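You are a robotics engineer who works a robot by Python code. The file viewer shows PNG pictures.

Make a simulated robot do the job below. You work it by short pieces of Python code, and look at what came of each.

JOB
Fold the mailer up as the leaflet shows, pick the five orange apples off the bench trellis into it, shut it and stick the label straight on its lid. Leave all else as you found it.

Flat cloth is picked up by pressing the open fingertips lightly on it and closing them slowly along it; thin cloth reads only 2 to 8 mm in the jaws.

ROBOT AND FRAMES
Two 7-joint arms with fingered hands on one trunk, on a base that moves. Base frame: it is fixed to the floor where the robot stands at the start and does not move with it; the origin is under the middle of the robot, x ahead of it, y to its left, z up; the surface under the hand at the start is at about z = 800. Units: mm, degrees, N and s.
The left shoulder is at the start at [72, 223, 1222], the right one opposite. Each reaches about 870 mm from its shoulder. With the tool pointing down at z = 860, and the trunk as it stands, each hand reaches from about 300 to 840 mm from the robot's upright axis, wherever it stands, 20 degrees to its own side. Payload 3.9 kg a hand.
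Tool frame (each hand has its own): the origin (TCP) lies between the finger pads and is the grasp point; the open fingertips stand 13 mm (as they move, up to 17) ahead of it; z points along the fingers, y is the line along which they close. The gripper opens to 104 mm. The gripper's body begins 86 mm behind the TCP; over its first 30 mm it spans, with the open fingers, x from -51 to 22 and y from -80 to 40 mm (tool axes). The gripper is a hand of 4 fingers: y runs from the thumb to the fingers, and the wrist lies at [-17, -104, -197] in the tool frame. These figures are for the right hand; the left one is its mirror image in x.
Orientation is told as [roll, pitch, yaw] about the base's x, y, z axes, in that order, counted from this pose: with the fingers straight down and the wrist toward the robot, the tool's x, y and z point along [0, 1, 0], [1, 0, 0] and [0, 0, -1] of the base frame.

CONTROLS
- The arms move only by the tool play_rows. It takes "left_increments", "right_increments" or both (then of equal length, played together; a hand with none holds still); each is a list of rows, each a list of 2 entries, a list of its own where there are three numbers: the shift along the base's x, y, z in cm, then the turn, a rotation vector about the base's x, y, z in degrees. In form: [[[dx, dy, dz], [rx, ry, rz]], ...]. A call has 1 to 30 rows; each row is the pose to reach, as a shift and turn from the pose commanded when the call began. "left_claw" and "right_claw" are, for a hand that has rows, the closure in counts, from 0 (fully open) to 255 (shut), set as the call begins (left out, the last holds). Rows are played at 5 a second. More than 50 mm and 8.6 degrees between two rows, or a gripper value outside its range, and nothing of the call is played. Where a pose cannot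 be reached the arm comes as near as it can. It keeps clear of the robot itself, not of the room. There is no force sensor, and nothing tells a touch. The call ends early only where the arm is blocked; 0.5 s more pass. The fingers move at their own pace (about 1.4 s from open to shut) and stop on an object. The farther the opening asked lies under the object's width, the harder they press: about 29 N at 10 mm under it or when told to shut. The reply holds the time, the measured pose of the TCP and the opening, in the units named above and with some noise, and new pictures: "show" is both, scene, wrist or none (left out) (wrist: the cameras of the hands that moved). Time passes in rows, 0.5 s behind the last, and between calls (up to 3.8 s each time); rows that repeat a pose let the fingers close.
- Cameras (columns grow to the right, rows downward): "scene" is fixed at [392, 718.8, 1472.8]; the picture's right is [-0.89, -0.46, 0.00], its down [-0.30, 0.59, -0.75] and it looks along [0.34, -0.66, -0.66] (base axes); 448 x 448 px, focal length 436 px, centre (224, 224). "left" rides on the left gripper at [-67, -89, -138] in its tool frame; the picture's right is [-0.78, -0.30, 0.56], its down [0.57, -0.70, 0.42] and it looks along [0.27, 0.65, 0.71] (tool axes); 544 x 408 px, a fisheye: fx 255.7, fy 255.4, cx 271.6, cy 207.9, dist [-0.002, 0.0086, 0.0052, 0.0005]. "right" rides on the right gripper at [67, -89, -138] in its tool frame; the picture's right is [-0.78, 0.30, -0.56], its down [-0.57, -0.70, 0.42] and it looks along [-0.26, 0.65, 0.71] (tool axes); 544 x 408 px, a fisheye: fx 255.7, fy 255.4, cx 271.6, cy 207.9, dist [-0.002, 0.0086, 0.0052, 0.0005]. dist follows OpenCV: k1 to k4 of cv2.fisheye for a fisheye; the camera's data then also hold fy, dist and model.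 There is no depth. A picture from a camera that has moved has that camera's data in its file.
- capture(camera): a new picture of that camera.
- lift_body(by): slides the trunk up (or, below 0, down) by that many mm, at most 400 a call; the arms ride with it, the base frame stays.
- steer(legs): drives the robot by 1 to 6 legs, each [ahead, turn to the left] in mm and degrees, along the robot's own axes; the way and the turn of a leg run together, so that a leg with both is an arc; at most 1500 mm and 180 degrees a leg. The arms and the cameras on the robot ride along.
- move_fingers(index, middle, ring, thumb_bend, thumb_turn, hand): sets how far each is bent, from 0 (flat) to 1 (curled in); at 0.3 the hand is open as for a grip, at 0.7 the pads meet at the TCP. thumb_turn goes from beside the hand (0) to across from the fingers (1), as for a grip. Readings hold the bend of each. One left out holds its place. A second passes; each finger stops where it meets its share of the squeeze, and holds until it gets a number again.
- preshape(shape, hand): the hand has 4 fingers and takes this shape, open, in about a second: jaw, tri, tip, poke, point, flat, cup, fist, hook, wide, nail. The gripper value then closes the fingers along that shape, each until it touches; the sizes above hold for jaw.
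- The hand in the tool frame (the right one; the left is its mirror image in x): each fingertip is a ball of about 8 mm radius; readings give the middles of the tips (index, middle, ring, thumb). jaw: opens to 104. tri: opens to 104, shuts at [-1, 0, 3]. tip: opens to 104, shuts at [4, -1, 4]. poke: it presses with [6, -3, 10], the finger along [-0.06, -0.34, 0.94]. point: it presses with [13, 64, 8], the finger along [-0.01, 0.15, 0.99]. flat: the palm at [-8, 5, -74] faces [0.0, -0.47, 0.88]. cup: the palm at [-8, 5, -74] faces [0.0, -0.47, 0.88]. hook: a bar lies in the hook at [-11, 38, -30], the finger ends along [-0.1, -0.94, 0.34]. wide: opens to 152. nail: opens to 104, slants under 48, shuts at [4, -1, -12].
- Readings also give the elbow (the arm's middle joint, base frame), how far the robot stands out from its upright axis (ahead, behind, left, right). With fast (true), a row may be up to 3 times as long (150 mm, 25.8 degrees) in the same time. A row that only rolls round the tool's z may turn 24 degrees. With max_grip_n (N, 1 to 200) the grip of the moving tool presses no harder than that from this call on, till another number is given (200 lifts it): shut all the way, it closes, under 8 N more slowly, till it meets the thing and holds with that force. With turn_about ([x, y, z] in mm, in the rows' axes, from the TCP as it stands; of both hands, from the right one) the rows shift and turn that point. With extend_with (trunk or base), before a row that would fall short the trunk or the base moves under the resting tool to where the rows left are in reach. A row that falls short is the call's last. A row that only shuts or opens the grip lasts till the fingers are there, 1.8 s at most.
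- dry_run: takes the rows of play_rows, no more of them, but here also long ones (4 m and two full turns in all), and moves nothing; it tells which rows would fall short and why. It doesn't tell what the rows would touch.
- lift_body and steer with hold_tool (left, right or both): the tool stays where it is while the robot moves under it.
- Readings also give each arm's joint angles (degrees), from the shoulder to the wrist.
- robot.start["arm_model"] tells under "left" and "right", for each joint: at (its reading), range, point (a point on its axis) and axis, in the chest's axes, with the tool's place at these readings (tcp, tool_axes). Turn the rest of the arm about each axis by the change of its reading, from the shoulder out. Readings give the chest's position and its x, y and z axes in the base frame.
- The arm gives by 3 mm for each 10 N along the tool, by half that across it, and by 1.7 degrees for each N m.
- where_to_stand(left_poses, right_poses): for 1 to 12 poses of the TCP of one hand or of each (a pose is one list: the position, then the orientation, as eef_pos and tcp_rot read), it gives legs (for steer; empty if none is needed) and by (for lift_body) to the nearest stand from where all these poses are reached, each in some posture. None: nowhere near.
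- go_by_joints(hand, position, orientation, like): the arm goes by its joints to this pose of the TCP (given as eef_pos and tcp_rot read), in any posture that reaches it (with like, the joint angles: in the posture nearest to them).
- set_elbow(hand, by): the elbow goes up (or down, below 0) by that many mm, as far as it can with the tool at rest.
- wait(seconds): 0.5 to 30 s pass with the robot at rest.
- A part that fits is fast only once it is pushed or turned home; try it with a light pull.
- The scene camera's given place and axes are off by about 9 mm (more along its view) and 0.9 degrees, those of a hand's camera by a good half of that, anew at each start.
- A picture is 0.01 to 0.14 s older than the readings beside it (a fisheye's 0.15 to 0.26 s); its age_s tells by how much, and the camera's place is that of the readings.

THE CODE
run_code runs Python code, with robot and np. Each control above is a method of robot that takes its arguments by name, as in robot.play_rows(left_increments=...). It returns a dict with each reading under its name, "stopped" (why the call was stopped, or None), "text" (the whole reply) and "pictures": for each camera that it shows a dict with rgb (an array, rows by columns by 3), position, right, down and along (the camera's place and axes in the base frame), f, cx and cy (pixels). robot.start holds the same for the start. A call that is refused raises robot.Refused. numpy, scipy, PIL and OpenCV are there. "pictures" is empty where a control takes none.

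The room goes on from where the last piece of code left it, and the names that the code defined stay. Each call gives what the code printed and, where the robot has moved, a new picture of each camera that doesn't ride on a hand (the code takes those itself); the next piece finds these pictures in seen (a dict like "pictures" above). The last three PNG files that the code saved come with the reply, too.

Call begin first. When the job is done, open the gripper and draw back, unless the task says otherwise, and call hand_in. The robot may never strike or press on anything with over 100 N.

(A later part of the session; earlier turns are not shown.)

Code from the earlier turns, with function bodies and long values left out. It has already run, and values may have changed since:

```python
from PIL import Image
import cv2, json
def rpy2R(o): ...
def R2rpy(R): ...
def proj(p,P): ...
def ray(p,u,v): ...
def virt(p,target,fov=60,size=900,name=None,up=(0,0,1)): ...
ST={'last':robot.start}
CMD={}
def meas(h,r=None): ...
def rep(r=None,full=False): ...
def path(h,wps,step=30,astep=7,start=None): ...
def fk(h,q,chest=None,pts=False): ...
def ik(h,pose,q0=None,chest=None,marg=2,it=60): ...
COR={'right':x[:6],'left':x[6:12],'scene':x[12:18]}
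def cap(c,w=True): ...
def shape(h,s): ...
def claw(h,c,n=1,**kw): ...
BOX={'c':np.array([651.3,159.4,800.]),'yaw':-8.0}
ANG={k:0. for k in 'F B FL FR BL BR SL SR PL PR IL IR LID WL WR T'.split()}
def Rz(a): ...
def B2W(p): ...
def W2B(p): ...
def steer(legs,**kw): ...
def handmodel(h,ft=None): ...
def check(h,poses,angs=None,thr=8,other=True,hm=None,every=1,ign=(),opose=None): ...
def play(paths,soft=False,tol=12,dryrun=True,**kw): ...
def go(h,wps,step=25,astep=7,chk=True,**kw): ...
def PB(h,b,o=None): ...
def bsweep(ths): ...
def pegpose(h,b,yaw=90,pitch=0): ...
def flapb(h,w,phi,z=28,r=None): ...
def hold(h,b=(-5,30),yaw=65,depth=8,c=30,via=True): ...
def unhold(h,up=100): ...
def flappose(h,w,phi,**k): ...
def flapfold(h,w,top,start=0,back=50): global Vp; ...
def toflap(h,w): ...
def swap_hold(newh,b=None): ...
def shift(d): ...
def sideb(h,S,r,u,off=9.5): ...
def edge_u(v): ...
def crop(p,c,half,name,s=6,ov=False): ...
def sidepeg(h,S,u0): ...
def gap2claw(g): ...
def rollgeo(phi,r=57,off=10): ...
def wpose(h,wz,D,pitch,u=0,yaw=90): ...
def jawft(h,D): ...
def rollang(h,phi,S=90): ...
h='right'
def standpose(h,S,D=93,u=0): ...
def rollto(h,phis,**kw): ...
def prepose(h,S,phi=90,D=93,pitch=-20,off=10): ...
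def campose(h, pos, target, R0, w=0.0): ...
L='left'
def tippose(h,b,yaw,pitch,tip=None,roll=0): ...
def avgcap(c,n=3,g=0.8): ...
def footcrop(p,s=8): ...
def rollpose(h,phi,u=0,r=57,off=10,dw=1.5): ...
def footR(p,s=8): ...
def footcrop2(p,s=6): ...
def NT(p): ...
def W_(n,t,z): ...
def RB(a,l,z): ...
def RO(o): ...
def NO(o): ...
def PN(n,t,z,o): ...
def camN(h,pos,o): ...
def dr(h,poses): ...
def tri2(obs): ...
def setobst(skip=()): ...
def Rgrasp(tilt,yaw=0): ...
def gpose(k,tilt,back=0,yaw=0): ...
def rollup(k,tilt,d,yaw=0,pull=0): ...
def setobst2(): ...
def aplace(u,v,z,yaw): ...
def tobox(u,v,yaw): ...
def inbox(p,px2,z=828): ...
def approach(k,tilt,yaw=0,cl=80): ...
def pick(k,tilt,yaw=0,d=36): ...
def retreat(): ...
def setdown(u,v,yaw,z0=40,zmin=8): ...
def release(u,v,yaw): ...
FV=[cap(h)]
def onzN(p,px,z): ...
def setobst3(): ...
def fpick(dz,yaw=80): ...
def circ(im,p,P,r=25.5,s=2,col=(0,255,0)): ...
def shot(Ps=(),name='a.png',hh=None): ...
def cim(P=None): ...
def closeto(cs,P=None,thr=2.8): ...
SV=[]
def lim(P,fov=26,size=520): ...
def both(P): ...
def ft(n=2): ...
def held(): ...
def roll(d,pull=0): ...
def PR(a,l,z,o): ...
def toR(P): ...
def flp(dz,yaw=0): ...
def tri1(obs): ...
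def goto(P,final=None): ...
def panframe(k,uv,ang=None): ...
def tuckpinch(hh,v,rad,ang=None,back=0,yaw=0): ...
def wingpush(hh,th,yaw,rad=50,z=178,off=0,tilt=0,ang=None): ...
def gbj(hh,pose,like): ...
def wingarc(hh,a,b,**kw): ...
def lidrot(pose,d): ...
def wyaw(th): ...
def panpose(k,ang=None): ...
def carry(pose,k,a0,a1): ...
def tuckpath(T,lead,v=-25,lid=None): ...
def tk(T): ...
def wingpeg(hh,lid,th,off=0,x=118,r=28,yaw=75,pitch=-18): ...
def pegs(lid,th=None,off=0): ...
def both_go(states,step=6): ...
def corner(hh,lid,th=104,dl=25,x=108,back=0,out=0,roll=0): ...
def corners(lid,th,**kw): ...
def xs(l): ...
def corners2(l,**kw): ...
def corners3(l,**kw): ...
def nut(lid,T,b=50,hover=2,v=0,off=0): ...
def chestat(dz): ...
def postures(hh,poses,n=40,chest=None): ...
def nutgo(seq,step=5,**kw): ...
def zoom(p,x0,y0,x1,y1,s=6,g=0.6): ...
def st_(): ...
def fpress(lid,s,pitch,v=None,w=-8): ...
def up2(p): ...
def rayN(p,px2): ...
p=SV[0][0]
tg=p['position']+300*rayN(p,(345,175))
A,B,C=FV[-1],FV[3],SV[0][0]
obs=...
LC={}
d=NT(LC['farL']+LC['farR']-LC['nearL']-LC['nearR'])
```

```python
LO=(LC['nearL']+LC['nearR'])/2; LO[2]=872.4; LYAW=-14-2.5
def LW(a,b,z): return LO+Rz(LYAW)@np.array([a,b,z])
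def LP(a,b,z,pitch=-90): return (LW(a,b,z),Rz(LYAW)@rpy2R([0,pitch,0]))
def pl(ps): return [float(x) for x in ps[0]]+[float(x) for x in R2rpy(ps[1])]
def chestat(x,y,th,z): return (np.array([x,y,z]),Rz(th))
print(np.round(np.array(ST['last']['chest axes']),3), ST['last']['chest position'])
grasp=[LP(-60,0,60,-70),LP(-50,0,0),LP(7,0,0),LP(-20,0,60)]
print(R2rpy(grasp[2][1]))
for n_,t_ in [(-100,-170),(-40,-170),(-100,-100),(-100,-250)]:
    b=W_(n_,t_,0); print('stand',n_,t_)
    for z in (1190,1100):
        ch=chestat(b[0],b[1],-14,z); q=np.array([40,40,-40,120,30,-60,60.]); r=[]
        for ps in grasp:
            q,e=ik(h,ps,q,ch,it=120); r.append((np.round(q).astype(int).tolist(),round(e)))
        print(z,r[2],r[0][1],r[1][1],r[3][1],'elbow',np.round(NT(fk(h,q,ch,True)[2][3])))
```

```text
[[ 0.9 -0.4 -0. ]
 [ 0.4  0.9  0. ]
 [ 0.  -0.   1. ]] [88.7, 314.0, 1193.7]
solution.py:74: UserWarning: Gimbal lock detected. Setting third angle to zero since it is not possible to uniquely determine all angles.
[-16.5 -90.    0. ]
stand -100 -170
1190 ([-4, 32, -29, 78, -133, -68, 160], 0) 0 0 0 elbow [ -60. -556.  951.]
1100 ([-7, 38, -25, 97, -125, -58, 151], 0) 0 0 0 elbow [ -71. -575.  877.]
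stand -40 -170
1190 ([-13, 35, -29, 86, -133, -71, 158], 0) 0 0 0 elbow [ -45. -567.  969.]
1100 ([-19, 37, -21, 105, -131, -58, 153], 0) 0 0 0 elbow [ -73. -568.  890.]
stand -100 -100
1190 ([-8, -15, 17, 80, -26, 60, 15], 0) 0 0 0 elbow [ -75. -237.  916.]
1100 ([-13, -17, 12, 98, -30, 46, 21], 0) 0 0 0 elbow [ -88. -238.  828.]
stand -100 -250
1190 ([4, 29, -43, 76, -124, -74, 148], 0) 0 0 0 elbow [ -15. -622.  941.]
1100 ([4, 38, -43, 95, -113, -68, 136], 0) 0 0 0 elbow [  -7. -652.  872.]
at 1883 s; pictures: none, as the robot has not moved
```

```python
plR=[PB(h,[-70,-18,170],[0,-85,0]),PB(h,[-48,-18,110],[0,-75,0]),PB(h,[-100,-18,120],[0,-75,0])]
plL=[PB(L,[45,-18,180],[0,0,-70]),PB(L,[45,-18,92],[0,0,-70]),PB(L,[-45,-18,92],[0,0,-70])]
print(np.round(W2B([84.8,313.9,800])))
for u_,v_,dh in [(-560,-50,0),(-560,50,0),(-560,120,0),(-600,80,0),(-520,100,0),(-560,150,-15),(-520,200,-25)]:
    b=B2W([u_,v_,0]); th=BOX['yaw']+dh; print('stand',u_,v_,dh,np.round(NT(b)))
    for z in (1190,):
        ch=chestat(b[0],b[1],th,z)
        for hh,pp,q in [(h,plR,np.array([0,10,0,90,0,50,0.])),(L,plL,np.array([60,30,-47,60,91,-72,-60.]))]:
            r=[]
            for ps in pp:
                q,e=ik(hh,ps,q,ch,it=120); r.append((np.round(q).astype(int).tolist(),round(e)))
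            el=Rz(th).T@(fk(hh,q,ch,True)[2][3]-[b[0],b[1],0])
            print('  ',hh,r[1],[x[1] for x in r],'elbow',np.round(el))
```

```text
[-558.  -80.    0.]
stand -560 -50 0 [ 11. 354. 800.]
   right ([-29, -21, -40, 98, 11, 34, -47], 0) [0, 0, 0] elbow [ -71. -106.  961.]
   left ([51, 41, -50, 94, 76, -61, -19], 0) [0, 0, 0] elbow [ 268.  405. 1066.]
stand -560 50 0 [ 34. 452. 800.]
   right ([-33, -21, -28, 104, -11, 31, -19], 0) [0, 0, 0] elbow [ -88. -103.  972.]
   left ([58, 28, -56, 86, 70, -59, -11], 0) [0, 0, 0] elbow [ 313.  336. 1056.]
stand -560 120 0 [ 49. 520. 800.]
   right ([-31, -14, -21, 109, -10, 29, -11], 0) [0, 0, 0] elbow [ -91. -135.  960.]
   left ([64, 18, -60, 76, 68, -57, -8], 0) [0, 0, 0] elbow [ 335.  278. 1059.]
stand -600 80 0 [  1. 490. 800.]
   right ([-24, -20, -20, 102, -10, 28, -16], 0) [0, 0, 0] elbow [ -54. -111.  949.]
   left ([65, 19, -56, 68, 74, -58, -18], 0) [0, 0, 0] elbow [ 335.  295. 1066.]
stand -520 100 0 [ 84. 492. 800.]
   right ([-40, -15, -27, 112, -13, 32, -12], 0) [0, 0, 0] elbow [-123. -127.  987.]
   left ([58, 25, -60, 90, 63, -59, -1], 0) [0, 0, 0] elbow [ 320.  308. 1048.]
stand -560 150 -15 [ 56. 549. 800.]
   right ([-22, -10, -27, 101, -11, 26, -6], 0) [0, 0, 0] elbow [ -55. -167.  931.]
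   left ([54, 36, -55, 91, 62, -57, 3], 0) [0, 0, 0] elbow [ 300.  357. 1055.]
stand -520 200 -25 [106. 589. 800.]
   right ([-19, -2, -31, 102, -12, 26, 1], 0) [0, 0, 0] elbow [ -48. -212.  923.]
   left ([47, 44, -54, 103, 54, -58, 17], 0) [0, 0, 0] elbow [ 275.  385. 1049.]
at 1883 s; pictures: none, as the robot has not moved
```

```python
setobst3()
go(L,[PR(470,330,1130,[0,0,-50])],35,8)
go(h,[PR(480,-230,1100,[0,-20,0])],35,8)
rep(full=True)
a_,d_=goto(W_(-70,-150,0)); print(a_,d_)
th=ST['last']['robot x, y, heading'][2]
steer([[0,a_],[d_,0],[0,float(-14-(th+a_))]])
print(np.round(NT(RB(0,0,0)))); rep(full=True)
```

```text
check left 5 {} q [ 24. 128. -16. 117. 150. -53. -39.]
check right 4 {'IK': (-7.3, 3)} q [  27.  -21.    3.  142.  -23. -107.  -16.]
DRY 0 right hand would fall short: row 4 (row 4: the arm would meet the robot's body; short by 30.0 mm and 3.0 degrees; another posture of the arm reaches the last pose; with extend_with the robot looks for a place from which the rows are in reach)
right fingertips at the last pose, as now bent (base frame): [[464.0, -100.0, 1109.0], [456.0, -119.0, 1109.0], [445.0, -138.0, 1113.0], [394.0, -79.0, 1083.0]]
Traceback (most recent call last):
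  File "code278", line 3, in <module>
    go(h,[PR(480,-230,1100,[0,-20,0])],35,8)
    ~~^^^^^^^^^^^^^^^^^^^^^^^^^^^^^^^^^^^^^^
  File "code44", line 29, in go
    return play({h:w},**kw)
  File "code44", line 12, in play
    raise Short()
Short
at 1886 s; pictures: scene
```

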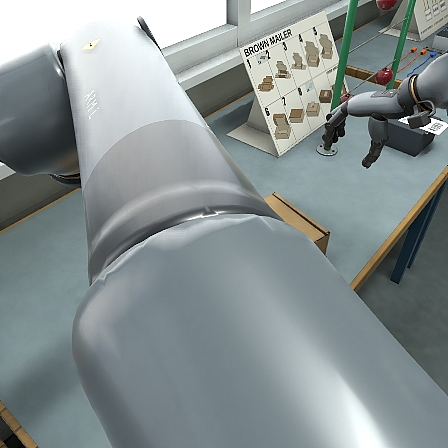

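```python
rep(full=True); print(np.round(toR(CMD[h][0])),np.round(toR(CMD[L][0])),np.round(toR(ST['last']['left_elbow']) if 'left_elbow' in ST['last'] else 0))
a_,d_=goto(W_(-70,-150,0)); print(a_,d_)
th=ST['last']['robot x, y, heading'][2]
steer([[0,a_],[d_,0],[0,float(-14-(th+a_))]])
print(np.round(NT(RB(0,0,0)))); rep(full=True)
```

```text
left [ 650.8  419.8 1131.6] [  0.1   0.  -74.6] gap 0.1 err [ 1.7 -0.5  1.6] [ 0.  -0.1 -0.2]
   j [28.7, 125.0, -18.4, 117.6, 146.1, -55.1, -36.6] elb [339.2, 706.1, 1351.0] bend [0.71, 0.71, 0.71, 0.7, 1.0] tips [[-7.3, 5.5, 2.6], [10.2, 4.1, 4.1], [30.8, 3.5, -0.1], [0.6, -0.7, 1.6]]
right [ 495.2    3.8 1042. ] [ -0.3  -9.7 -16.5] gap 61.1 err [-0.9  1.6  2. ] [-0.2  0.4  0.2]
   j [39.3, 64.3, -41.5, 143.6, 34.2, -85.4, 68.4] elb [112.8, -197.3, 1110.2] bend [0.46, 0.46, 0.47, 0.47, 1.0] tips [[9.9, 37.2, 3.9], [-11.1, 39.1, 4.1], [-33.2, 38.2, -0.2], [0.4, -38.9, 3.3]]
t 1885.7 base [84.9, 313.9, -24.4] chest [86.8, 314.4, 1189.6] stopped None
[ 503. -114. 1040.] [ 470.  330. 1130.] [  70.  462. 1351.]
-88.7 481
[] None [-98.6, -132.1, -13.1]
[ -64. -152.    0.]
left [ 432.5   78.6 1131.3] [  0.1   0.  -63.4] gap 0.1 err [ 0.  -0.1  0. ] [-0. -0.  0.]
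   j [29.0, 125.1, -18.7, 117.8, 146.2, -55.0, -36.7] elb [71.3, 305.6, 1355.8] bend [0.71, 0.71, 0.71, 0.7, 1.0] tips [[-7.3, 5.5, 2.6], [10.2, 4.1, 4.1], [30.8, 3.5, -0.1], [0.6, -0.7, 1.6]]
right [ 360.8 -358.7 1040.6] [-0.2 -9.7 -5.5] gap 61.1 err [ 0.  -0.1  0. ] [ 0. -0.  0.]
   j [39.2, 64.2, -41.3, 143.5, 34.2, -85.4, 68.3] elb [21.6, -627.8, 1107.8] bend [0.46, 0.46, 0.47, 0.47, 1.0] tips [[9.9, 37.2, 3.9], [-11.1, 39.1, 4.1], [-33.2, 38.2, -0.2], [0.4, -38.9, 3.3]]
t 1897.4 base [-98.6, -132.1, -13.1] chest [-98.2, -131.3, 1189.0] stopped None
at 1897 s; pictures: scene
```

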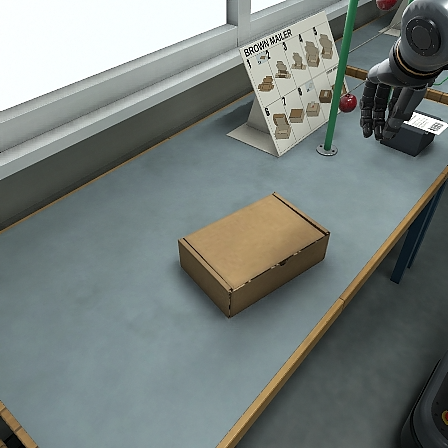

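```python
shape(h,'tri'); print(ST['last']['right_fingertips'])
for c in (150,190,210,225,255):
    claw(h,c,n=3,max_grip_n=12); print(c,ST['last']['right_opening'] if 'right_opening' in ST['last'] else '',ST['last']['right_fingertips'])
p,im=shot([CMD[h][0]],'a.png')
claw(h,170,n=3); print(ST['last']['right_fingertips'])
w=path(h,[LP(-60,40,150,-50),LP(-80,0,90,-85)],30,8); print(len(w),dr(h,w)); check(h,w)
w2=path(h,[LP(-50,0,0),LP(7,0,0)],30,8,start=w[-1]); print(dr(h,w+w2)); check(h,w+w2)
print([k for k in ST['last'] if k.startswith('right')])
```

```text
[[11.6, 58.1, 3.0], [-12.0, 59.0, 3.6], [-30.0, -7.1, -51.9], [-0.5, -59.5, 1.2]]
150  [[9.5, 29.5, 4.0], [-11.3, 28.8, 4.1], [-30.3, -7.8, -53.8], [0.2, -29.9, 2.3]]
190  [[9.0, 20.8, 3.6], [-10.5, 21.1, 3.7], [-30.3, -7.8, -53.8], [0.2, -21.2, 2.6]]
210  [[8.0, 17.2, 4.4], [-10.9, 17.4, 3.9], [-30.3, -7.8, -53.8], [-0.5, -18.0, 3.9]]
225  [[8.1, 14.8, 4.3], [-10.5, 14.5, 4.1], [-30.3, -7.8, -53.8], [-0.2, -14.1, 3.1]]
255  [[7.5, 3.3, 3.7], [-10.9, 2.6, 2.7], [-30.0, -6.7, -59.2], [0.0, -5.5, 1.8]]
[[8.3, 24.7, 4.4], [-11.0, 25.6, 3.7], [-29.4, -6.3, -53.3], [1.0, -26.1, 3.2]]
11 right hand would fall short: row 3, 4, 5, 6, 7, 8, 9, 10, 11 (row 3: the arm would meet the robot's body; short by 16.0 mm and 7.0 degrees; another posture of the arm reaches the last pose; with extend_with the robot looks for a p
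check right 11 {'IK': (-31.3, 4)} q [ -35.   41.  -17.  116. -131.  -58.  154.]
right hand would fall short: row 3, 4, 5, 6, 7, 8, 9, 10, 11, 12, 13, 14, 15, 16, 17 (row 3: the arm would meet the robot's body; short by 16.0 mm and 7.0 degrees; another posture of the arm reaches the last pose; with extend_with
check right 17 {'IK': (-31.3, 4), 'disp/thumbtip': (13.0, 16)} q [ -13.   31.  -22.   84. -139.  -67.  164.]
['right_eef_pos', 'right_tcp_rot', 'right_finger_gap', 'right_shape', 'right_bend', 'right_fingertips', 'right_joint angles', 'right_elbow', "right joints allow a turn about the tool's z of"]
at 1909 s; pictures: scene, a.png
```

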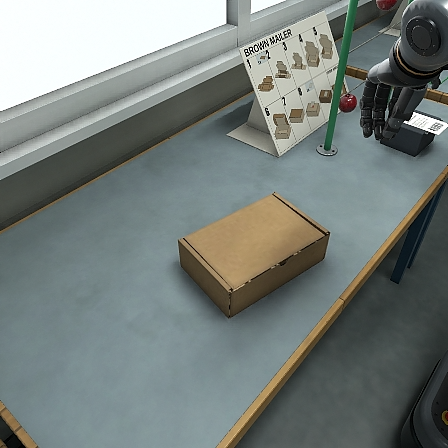

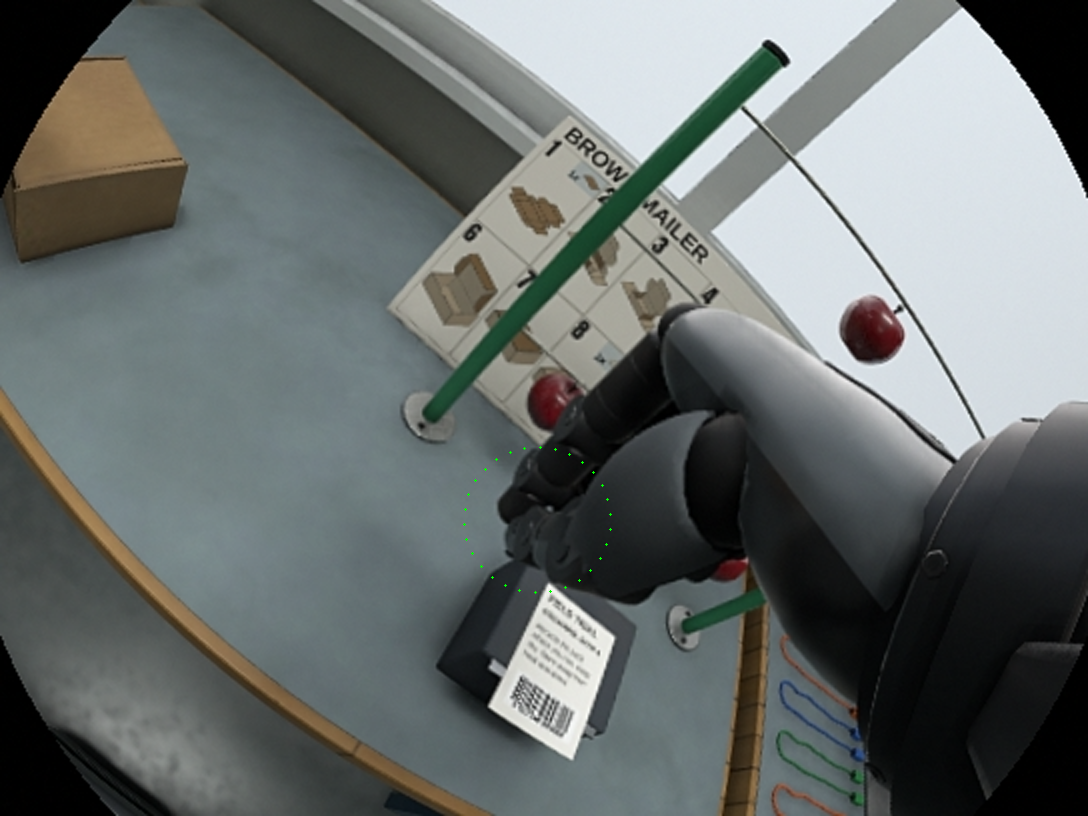

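```python
def handmodel_tri(hh=h):
    ft=np.array(ST['last'][hh+'_fingertips'],float); ft[2]=ft[1]; return handmodel(hh,ft)
cands={'a':[PN(470,-250,940,[0,-25,0]),PN(450,-250,920,[0,-60,0]),PN(400,-260,915,[0,-88,0]),LP(-55,0,20)],
       'b':[PN(490,-230,940,[0,-25,15]),PN(470,-230,920,[0,-60,15]),PN(410,-260,915,[0,-88,5]),LP(-55,0,20)]}
for k,c in cands.items():
    w=path(h,c,35,8); w2=path(h,[LP(-40,0,0),LP(7,0,0)],30,8,start=w[-1]); print(k,len(w),len(w2),dr(h,w+w2)); check(h,w+w2,hm=handmodel_tri())
```

```text
a 17 3 ok
check right 20 {'disp/thumbtip': (13.0, 19)} q [ 14.  54. -69.  82. -99. -93. 151.]
b 17 3 ok
check right 20 {'disp/thumbtip': (13.0, 19)} q [  -0.   46.  -46.   82. -115.  -81.  154.]
at 1909 s; pictures: scene
```

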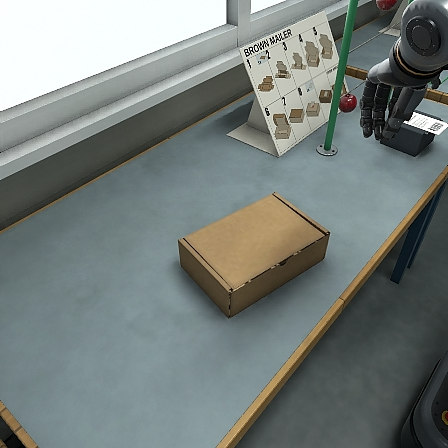

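```python
w=path(h,cands['a'][:3]+[LP(-55,0,10),LP(-40,0,0)],28,7); check(h,w,hm=handmodel_tri()); play({h:w}); rep(full=True)
def lab_ov(p,C4,s=2,col=(0,255,0),im=None):
    im=cv2.resize(p['rgb'],None,fx=s,fy=s,interpolation=cv2.INTER_CUBIC) if im is None else im
    for i in range(4):
        P=np.linspace(C4[i],C4[(i+1)%4],14); uv=(proj(p,P)+0.5)*s-0.5
        for q in uv:
            if np.isfinite(q).all(): cv2.circle(im,(int(round(q[0])),int(round(q[1]))),1,col,-1)
    return im
LC4=[LW(0,38,0),LW(0,-38,0),LW(114.3,-38,0),LW(114.3,38,0)]
pA=cap(h); Image.fromarray(lab_ov(pA,LC4)).save('a.png')
pL=cap(L); Image.fromarray(lab_ov(pL,LC4)).save('b.png')
```

```text
check right 19 {} q [  10.   56.  -70.   88. -101.  -97.  148.]
left [ 432.3   78.5 1131.5] [  0.2   0.  -63.4] gap 0.1 err [-0.2 -0.2  0.2] [ 0.  -0.1  0. ]
   j [29.1, 125.1, -18.7, 117.7, 146.2, -55.0, -36.6] elb [73.0, 303.3, 1351.9] bend [0.71, 0.71, 0.71, 0.7, 1.0] tips [[-7.3, 5.5, 2.6], [10.2, 4.1, 4.1], [30.8, 3.5, -0.1], [0.6, -0.7, 1.6]]
right [ 289.5 -471.2  873.2] [-178.7  -89.8  162.1] gap 33.2 err [-0.1  0.4  0.8] [-0.1 -0.2 -0.1]
   j [12.6, 57.0, -74.4, 87.4, -98.3, -99.2, 147.6] elb [-71.8, -597.8, 1014.4] bend [0.57, 0.57, 0.95, 0.57, 1.0] tips [[8.3, 24.7, 4.4], [-11.0, 25.6, 3.7], [-29.4, -6.3, -53.3], [1.0, -26.1, 3.2]]
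t 1913.6 base [-98.6, -132.1, -13.1] chest [-98.4, -131.4, 1188.5] stopped None
at 1915 s; pictures: scene, a.png, b.png
```

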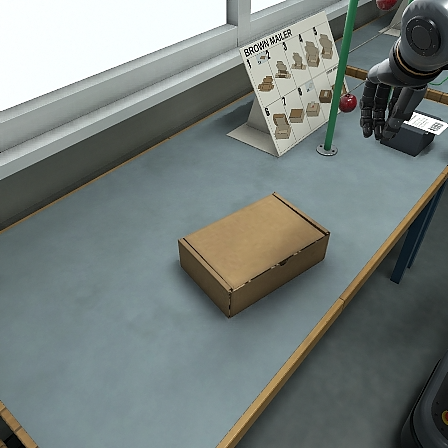

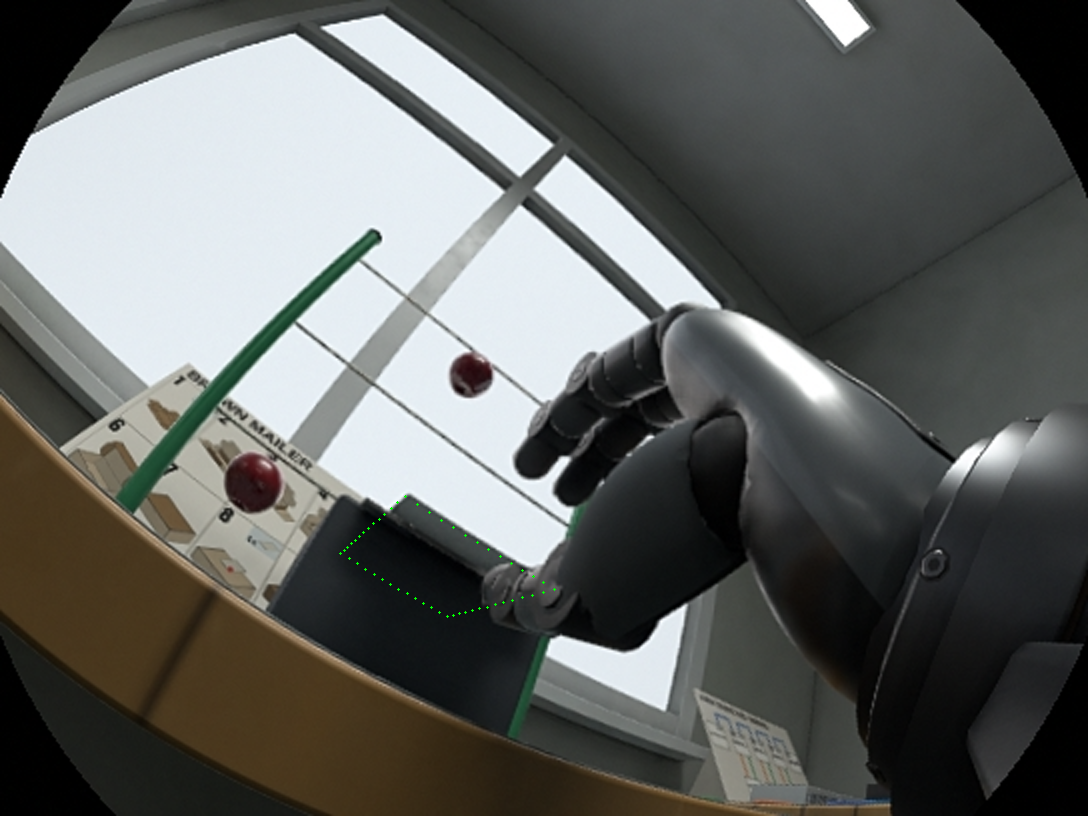

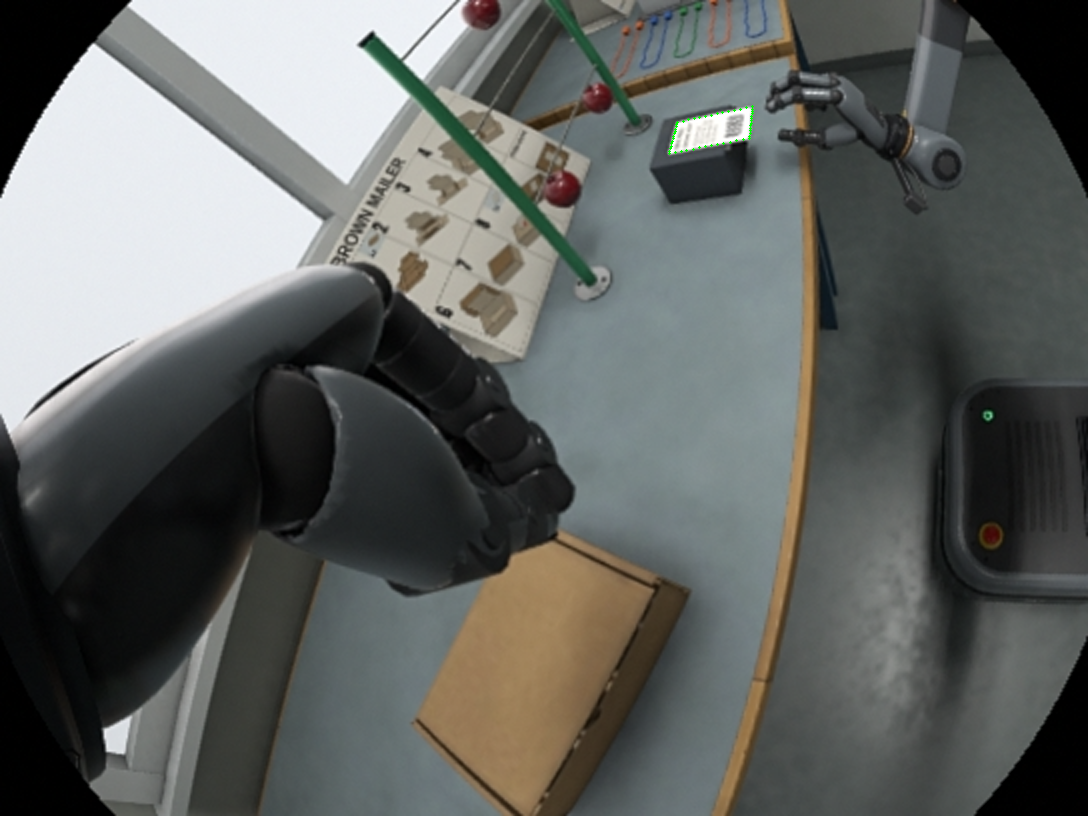

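```python
wL=path(L,[PN(470,60,1060,[0,0,-60]),PN(500,-170,900,[0,-15,-60])],35,8); print(dr(L,wL)); check(L,wL)
play({L:wL})
go(h,[LP(-15,0,0),LP(0,0,0)],8,5,chk=False); rep()
pL=cap(L); pA=cap(h,w=False)
Image.fromarray(lab_ov(pA,LC4)).save('a.png'); Image.fromarray(lab_ov(pL,LC4)).save('b.png')
uv=proj(pL,LW(0,0,0)[None])[0]; print(uv); crop(pL,uv,70,'c.png',s=7)
```

```text
ok
check left 14 {} q [ 41.  44. -52. 110.  56. -44.   4.]
left [ 443.9 -286.7  899.9] [ -0.2 -15.  -73.9] gap 0.1 err [-0.1 -0.8 -0.1] [-0.1  0.2  0. ]
right [ 327.1 -485.   871.4] [-168.1  -90.   151.5] gap 33.2 err [-0.9 -2.1 -1. ] [-0.  -0.  -0.1]
t 1919.5 base [-98.6, -132.1, -13.1] chest [-98.6, -131.3, 1188.8] stopped None
[373.7  88.3]
at 1920 s; pictures: scene, a.png, b.png, c.png
```

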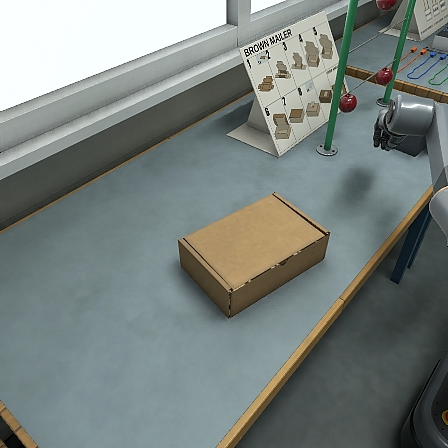

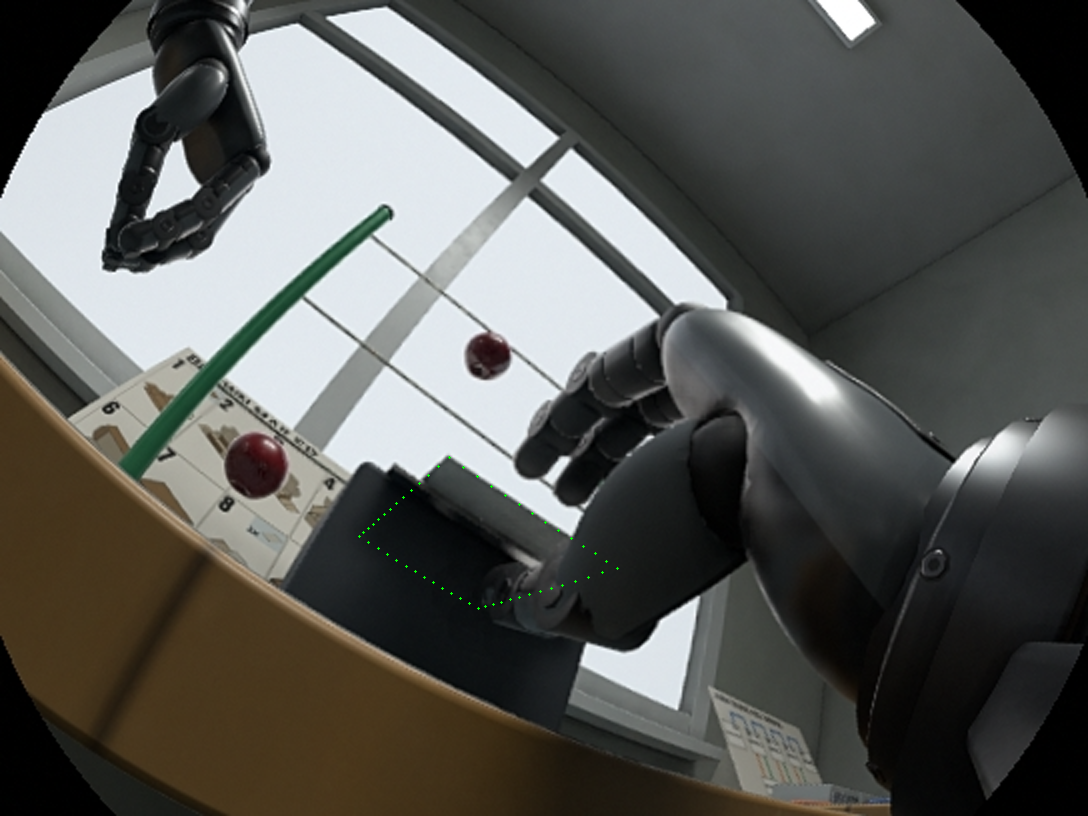

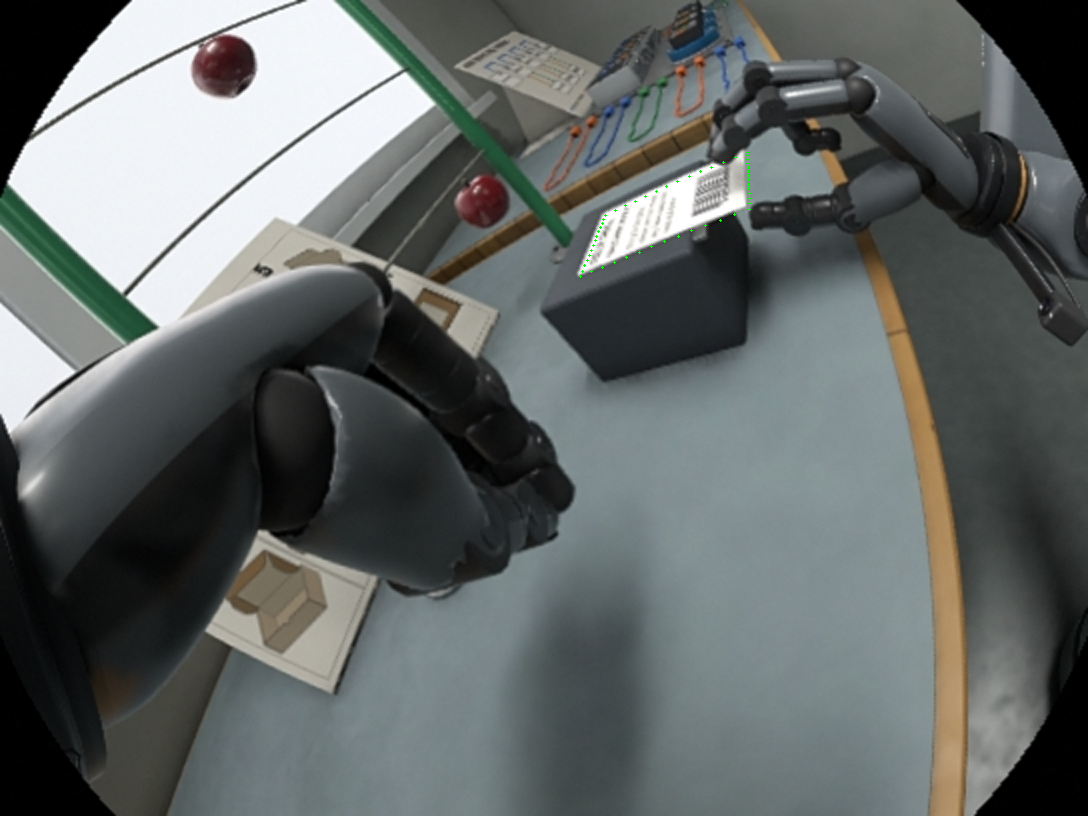

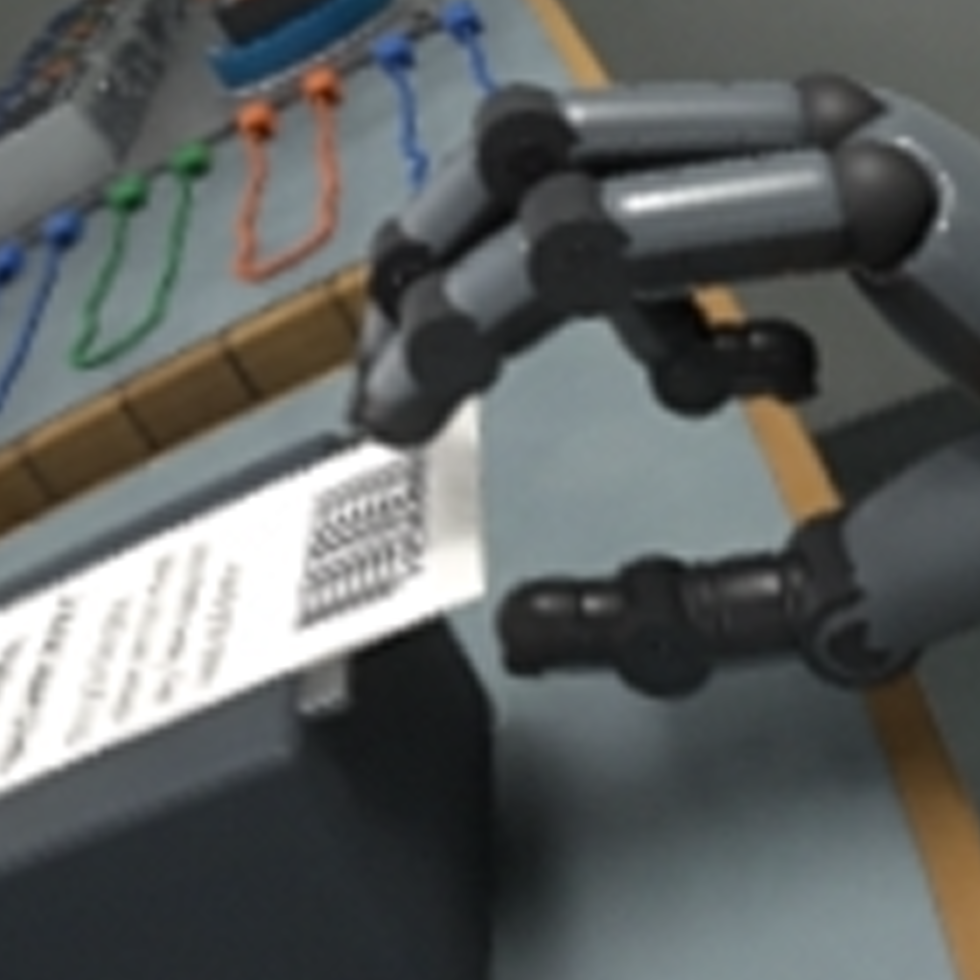

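```python
def toL(P): return Rz(LYAW).T@(np.array(P)-LO)
uvc=proj(pL,LW(0,0,0)[None])[0]; x0=int((uvc[0]-70)*7);y0=int((uvc[1]-70)*7)
def c2(px): return ((np.array(px)+[x0,y0]+0.5)/7*2-0.5)
crop(pA,(235,255),60,'a.png',s=9)
X,r=tri2([(pA,(447,456.5)),(pL,c2((486,593)))]); print('nearL',np.round(toL(X),1),r)
X,r=tri2([(pA,(394,464)),(pL,c2((347,703)))]); print('plateL',np.round(toL(X),1),r)
print('TCP',np.round(toL(meas(h)[0]),1))
m=meas(h); T_=np.array(ST['last']['right_fingertips'])@m[1].T+m[0]
print(np.round([toL(x) for x in T_],1)); print((proj(pL,T_)+0.5)*7-0.5-[x0,y0])
```

```text
nearL [ 1.3 37.8  1.3] [0.8, 0.8]
plateL [25.3 49.9 -0.4] [0.3, 0.3]
TCP [-0.3 -2.4 -1. ]
[[  4.1   5.9  23.7]
 [  3.4 -13.4  24.6]
 [-53.6 -31.9  -7.3]
 [  2.9  -1.4 -27.1]]
[[404.4 399.2]
 [407.2 349.4]
 [774.8 349. ]
 [545.2 621.9]]
at 1920 s; pictures: a.png
```

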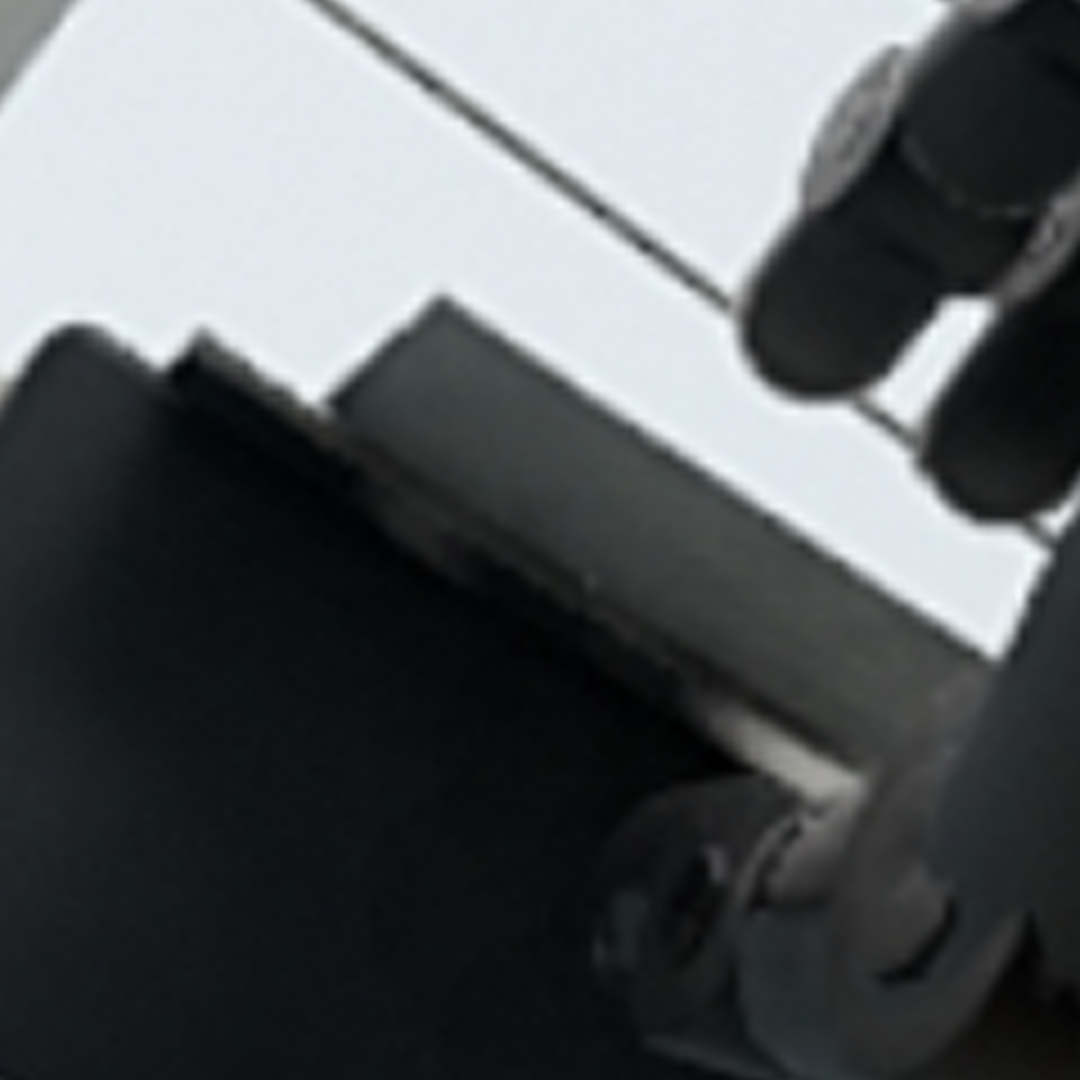

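```python
go(h,[LP(9,2,1.5)],4,5,chk=False); print('TCP',np.round(toL(meas(h)[0]),1))
claw(h,215,n=3,max_grip_n=10); print('TCP',np.round(toL(meas(h)[0]),1),ST['last']['right_fingertips'])
pL=cap(L); im1=crop(pL,uvc,60,None,s=7)
claw(h,255,n=6,max_grip_n=10); print('TCP',np.round(toL(meas(h)[0]),1),ST['last']['right_fingertips'],ST['last']['right_finger_gap'])
pL=cap(L); pA=cap(h,w=False); im2=crop(pL,uvc,60,None,s=7)
Image.fromarray(np.hstack([im1,im2])).save('b.png'); crop(pA,(235,255),70,'a.png',s=8)
```

```text
TCP [8.7 1.5 0.5]
TCP [8.7 1.4 0.3] [[8.0, 15.9, 3.9], [-11.4, 15.4, 3.7], [-29.4, -6.3, -53.3], [-0.9, -16.6, 3.4]]
TCP [8.6 1.2 3.7] [[7.2, 7.4, 5.0], [-12.1, 7.4, 4.0], [-29.4, -6.7, -61.8], [-0.7, -5.3, 3.0]] 0.0
at 1925 s; pictures: scene, b.png, a.png
```

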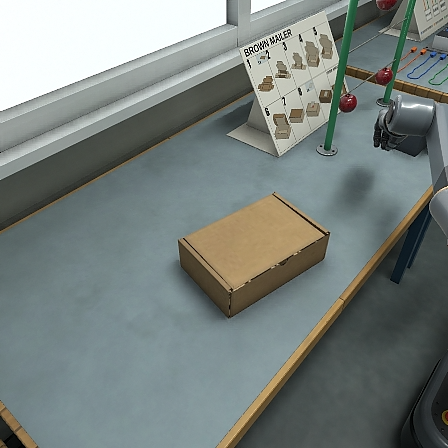

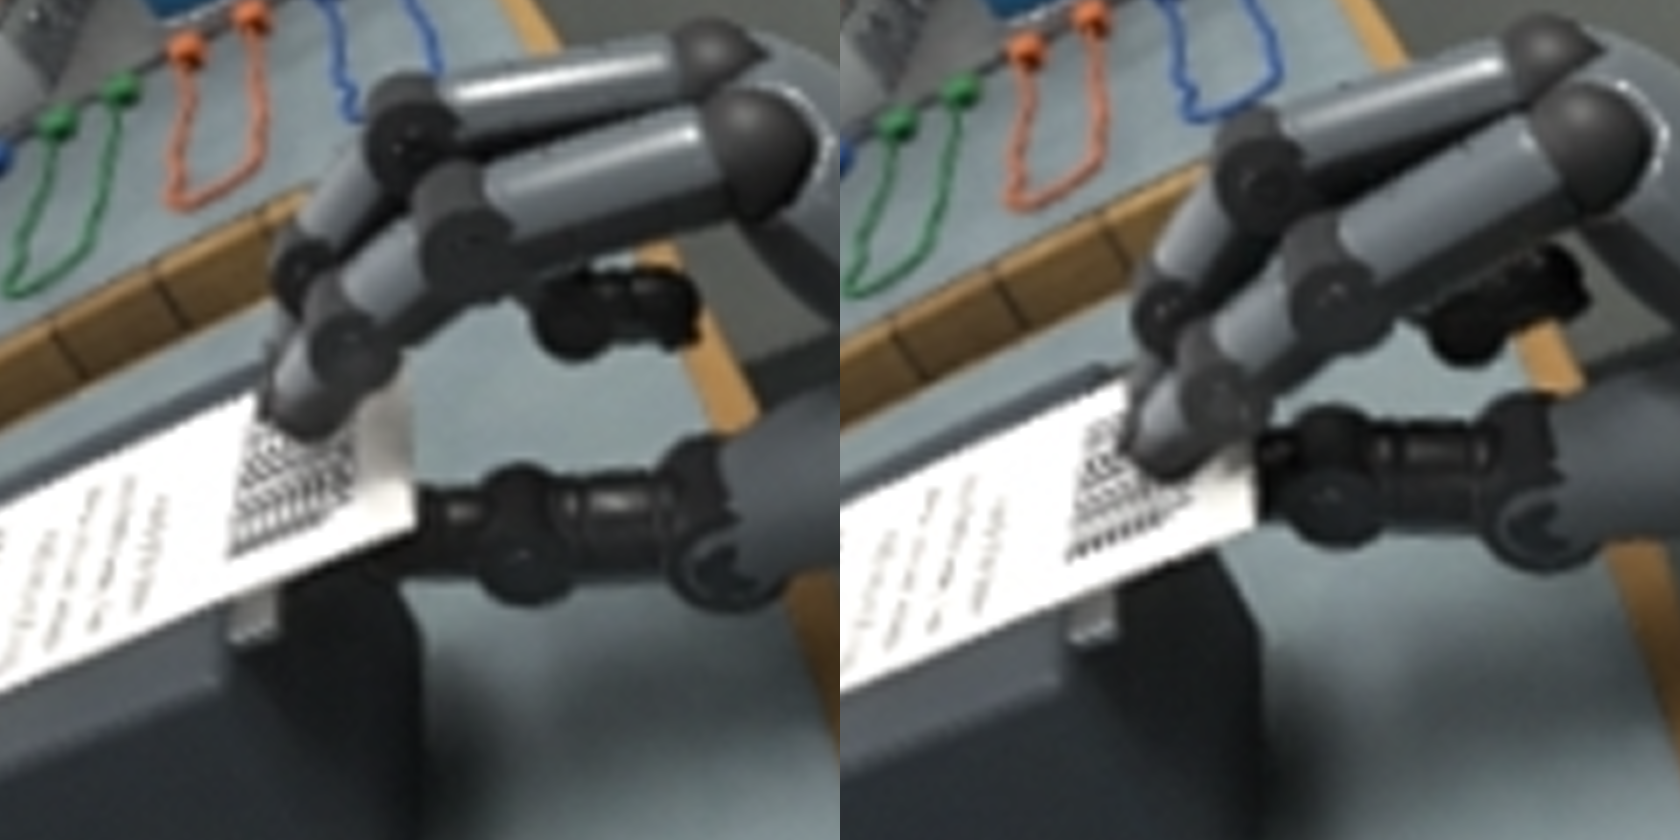

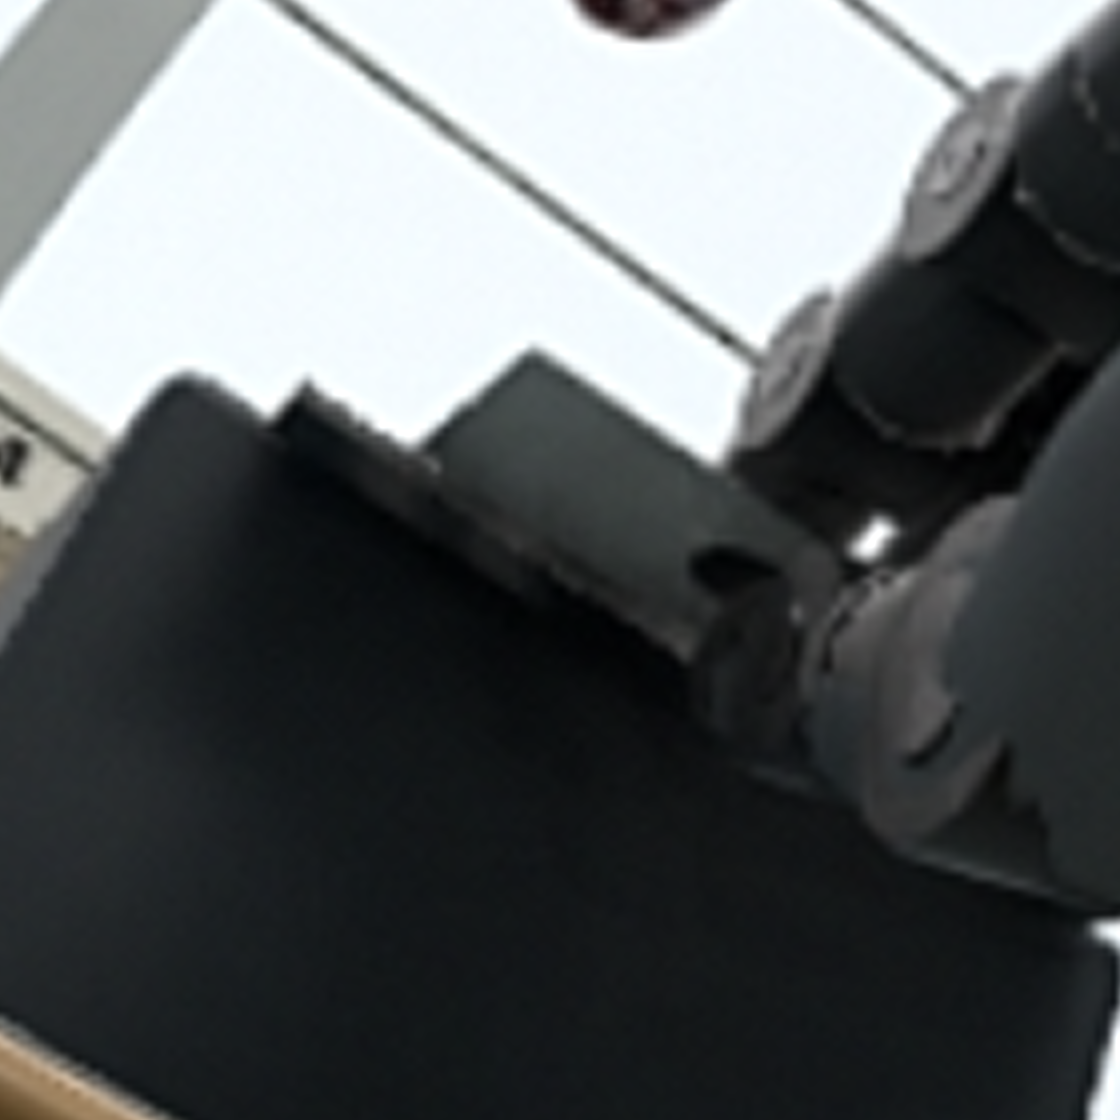

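```python
for i in range(2):
    ST['last']=robot.wait(seconds=0.5); print(np.round(toL(meas(h)[0]),1),ST['last']['right_fingertips'])
ims=[]
for a_,z_ in [(4,4),(-4,7)]:
    go(h,[LP(a_,2,z_)],3,5,chk=False); print('TCP',np.round(toL(meas(h)[0]),1),ST['last']['right_fingertips'])
    pL=cap(L); ims.append(crop(pL,uvc+[-25,5],80,None,s=6))
pA=cap(h,w=False)
Image.fromarray(np.hstack(ims)).save('b.png'); crop(pA,(235,255),70,'a.png',s=8)
```

```text
[8.5 1.2 3.6] [[7.2, 7.4, 5.0], [-12.1, 7.4, 4.0], [-29.9, -5.5, -64.2], [-0.7, -5.3, 3.0]]
[8.5 1.2 3.6] [[7.2, 7.4, 5.0], [-12.1, 7.4, 4.0], [-29.9, -5.5, -64.2], [-0.7, -5.3, 3.0]]
TCP [3.7 1.3 3.3] [[7.0, 5.3, 5.1], [-12.1, 7.4, 4.0], [-29.9, -5.5, -64.2], [0.6, -5.9, 3.3]]
TCP [-2.9  1.1  6.3] [[7.0, 5.3, 5.1], [-12.1, 7.4, 4.0], [-29.6, -3.8, -63.8], [0.6, -5.9, 3.3]]
at 1929 s; pictures: scene, b.png, a.png
```

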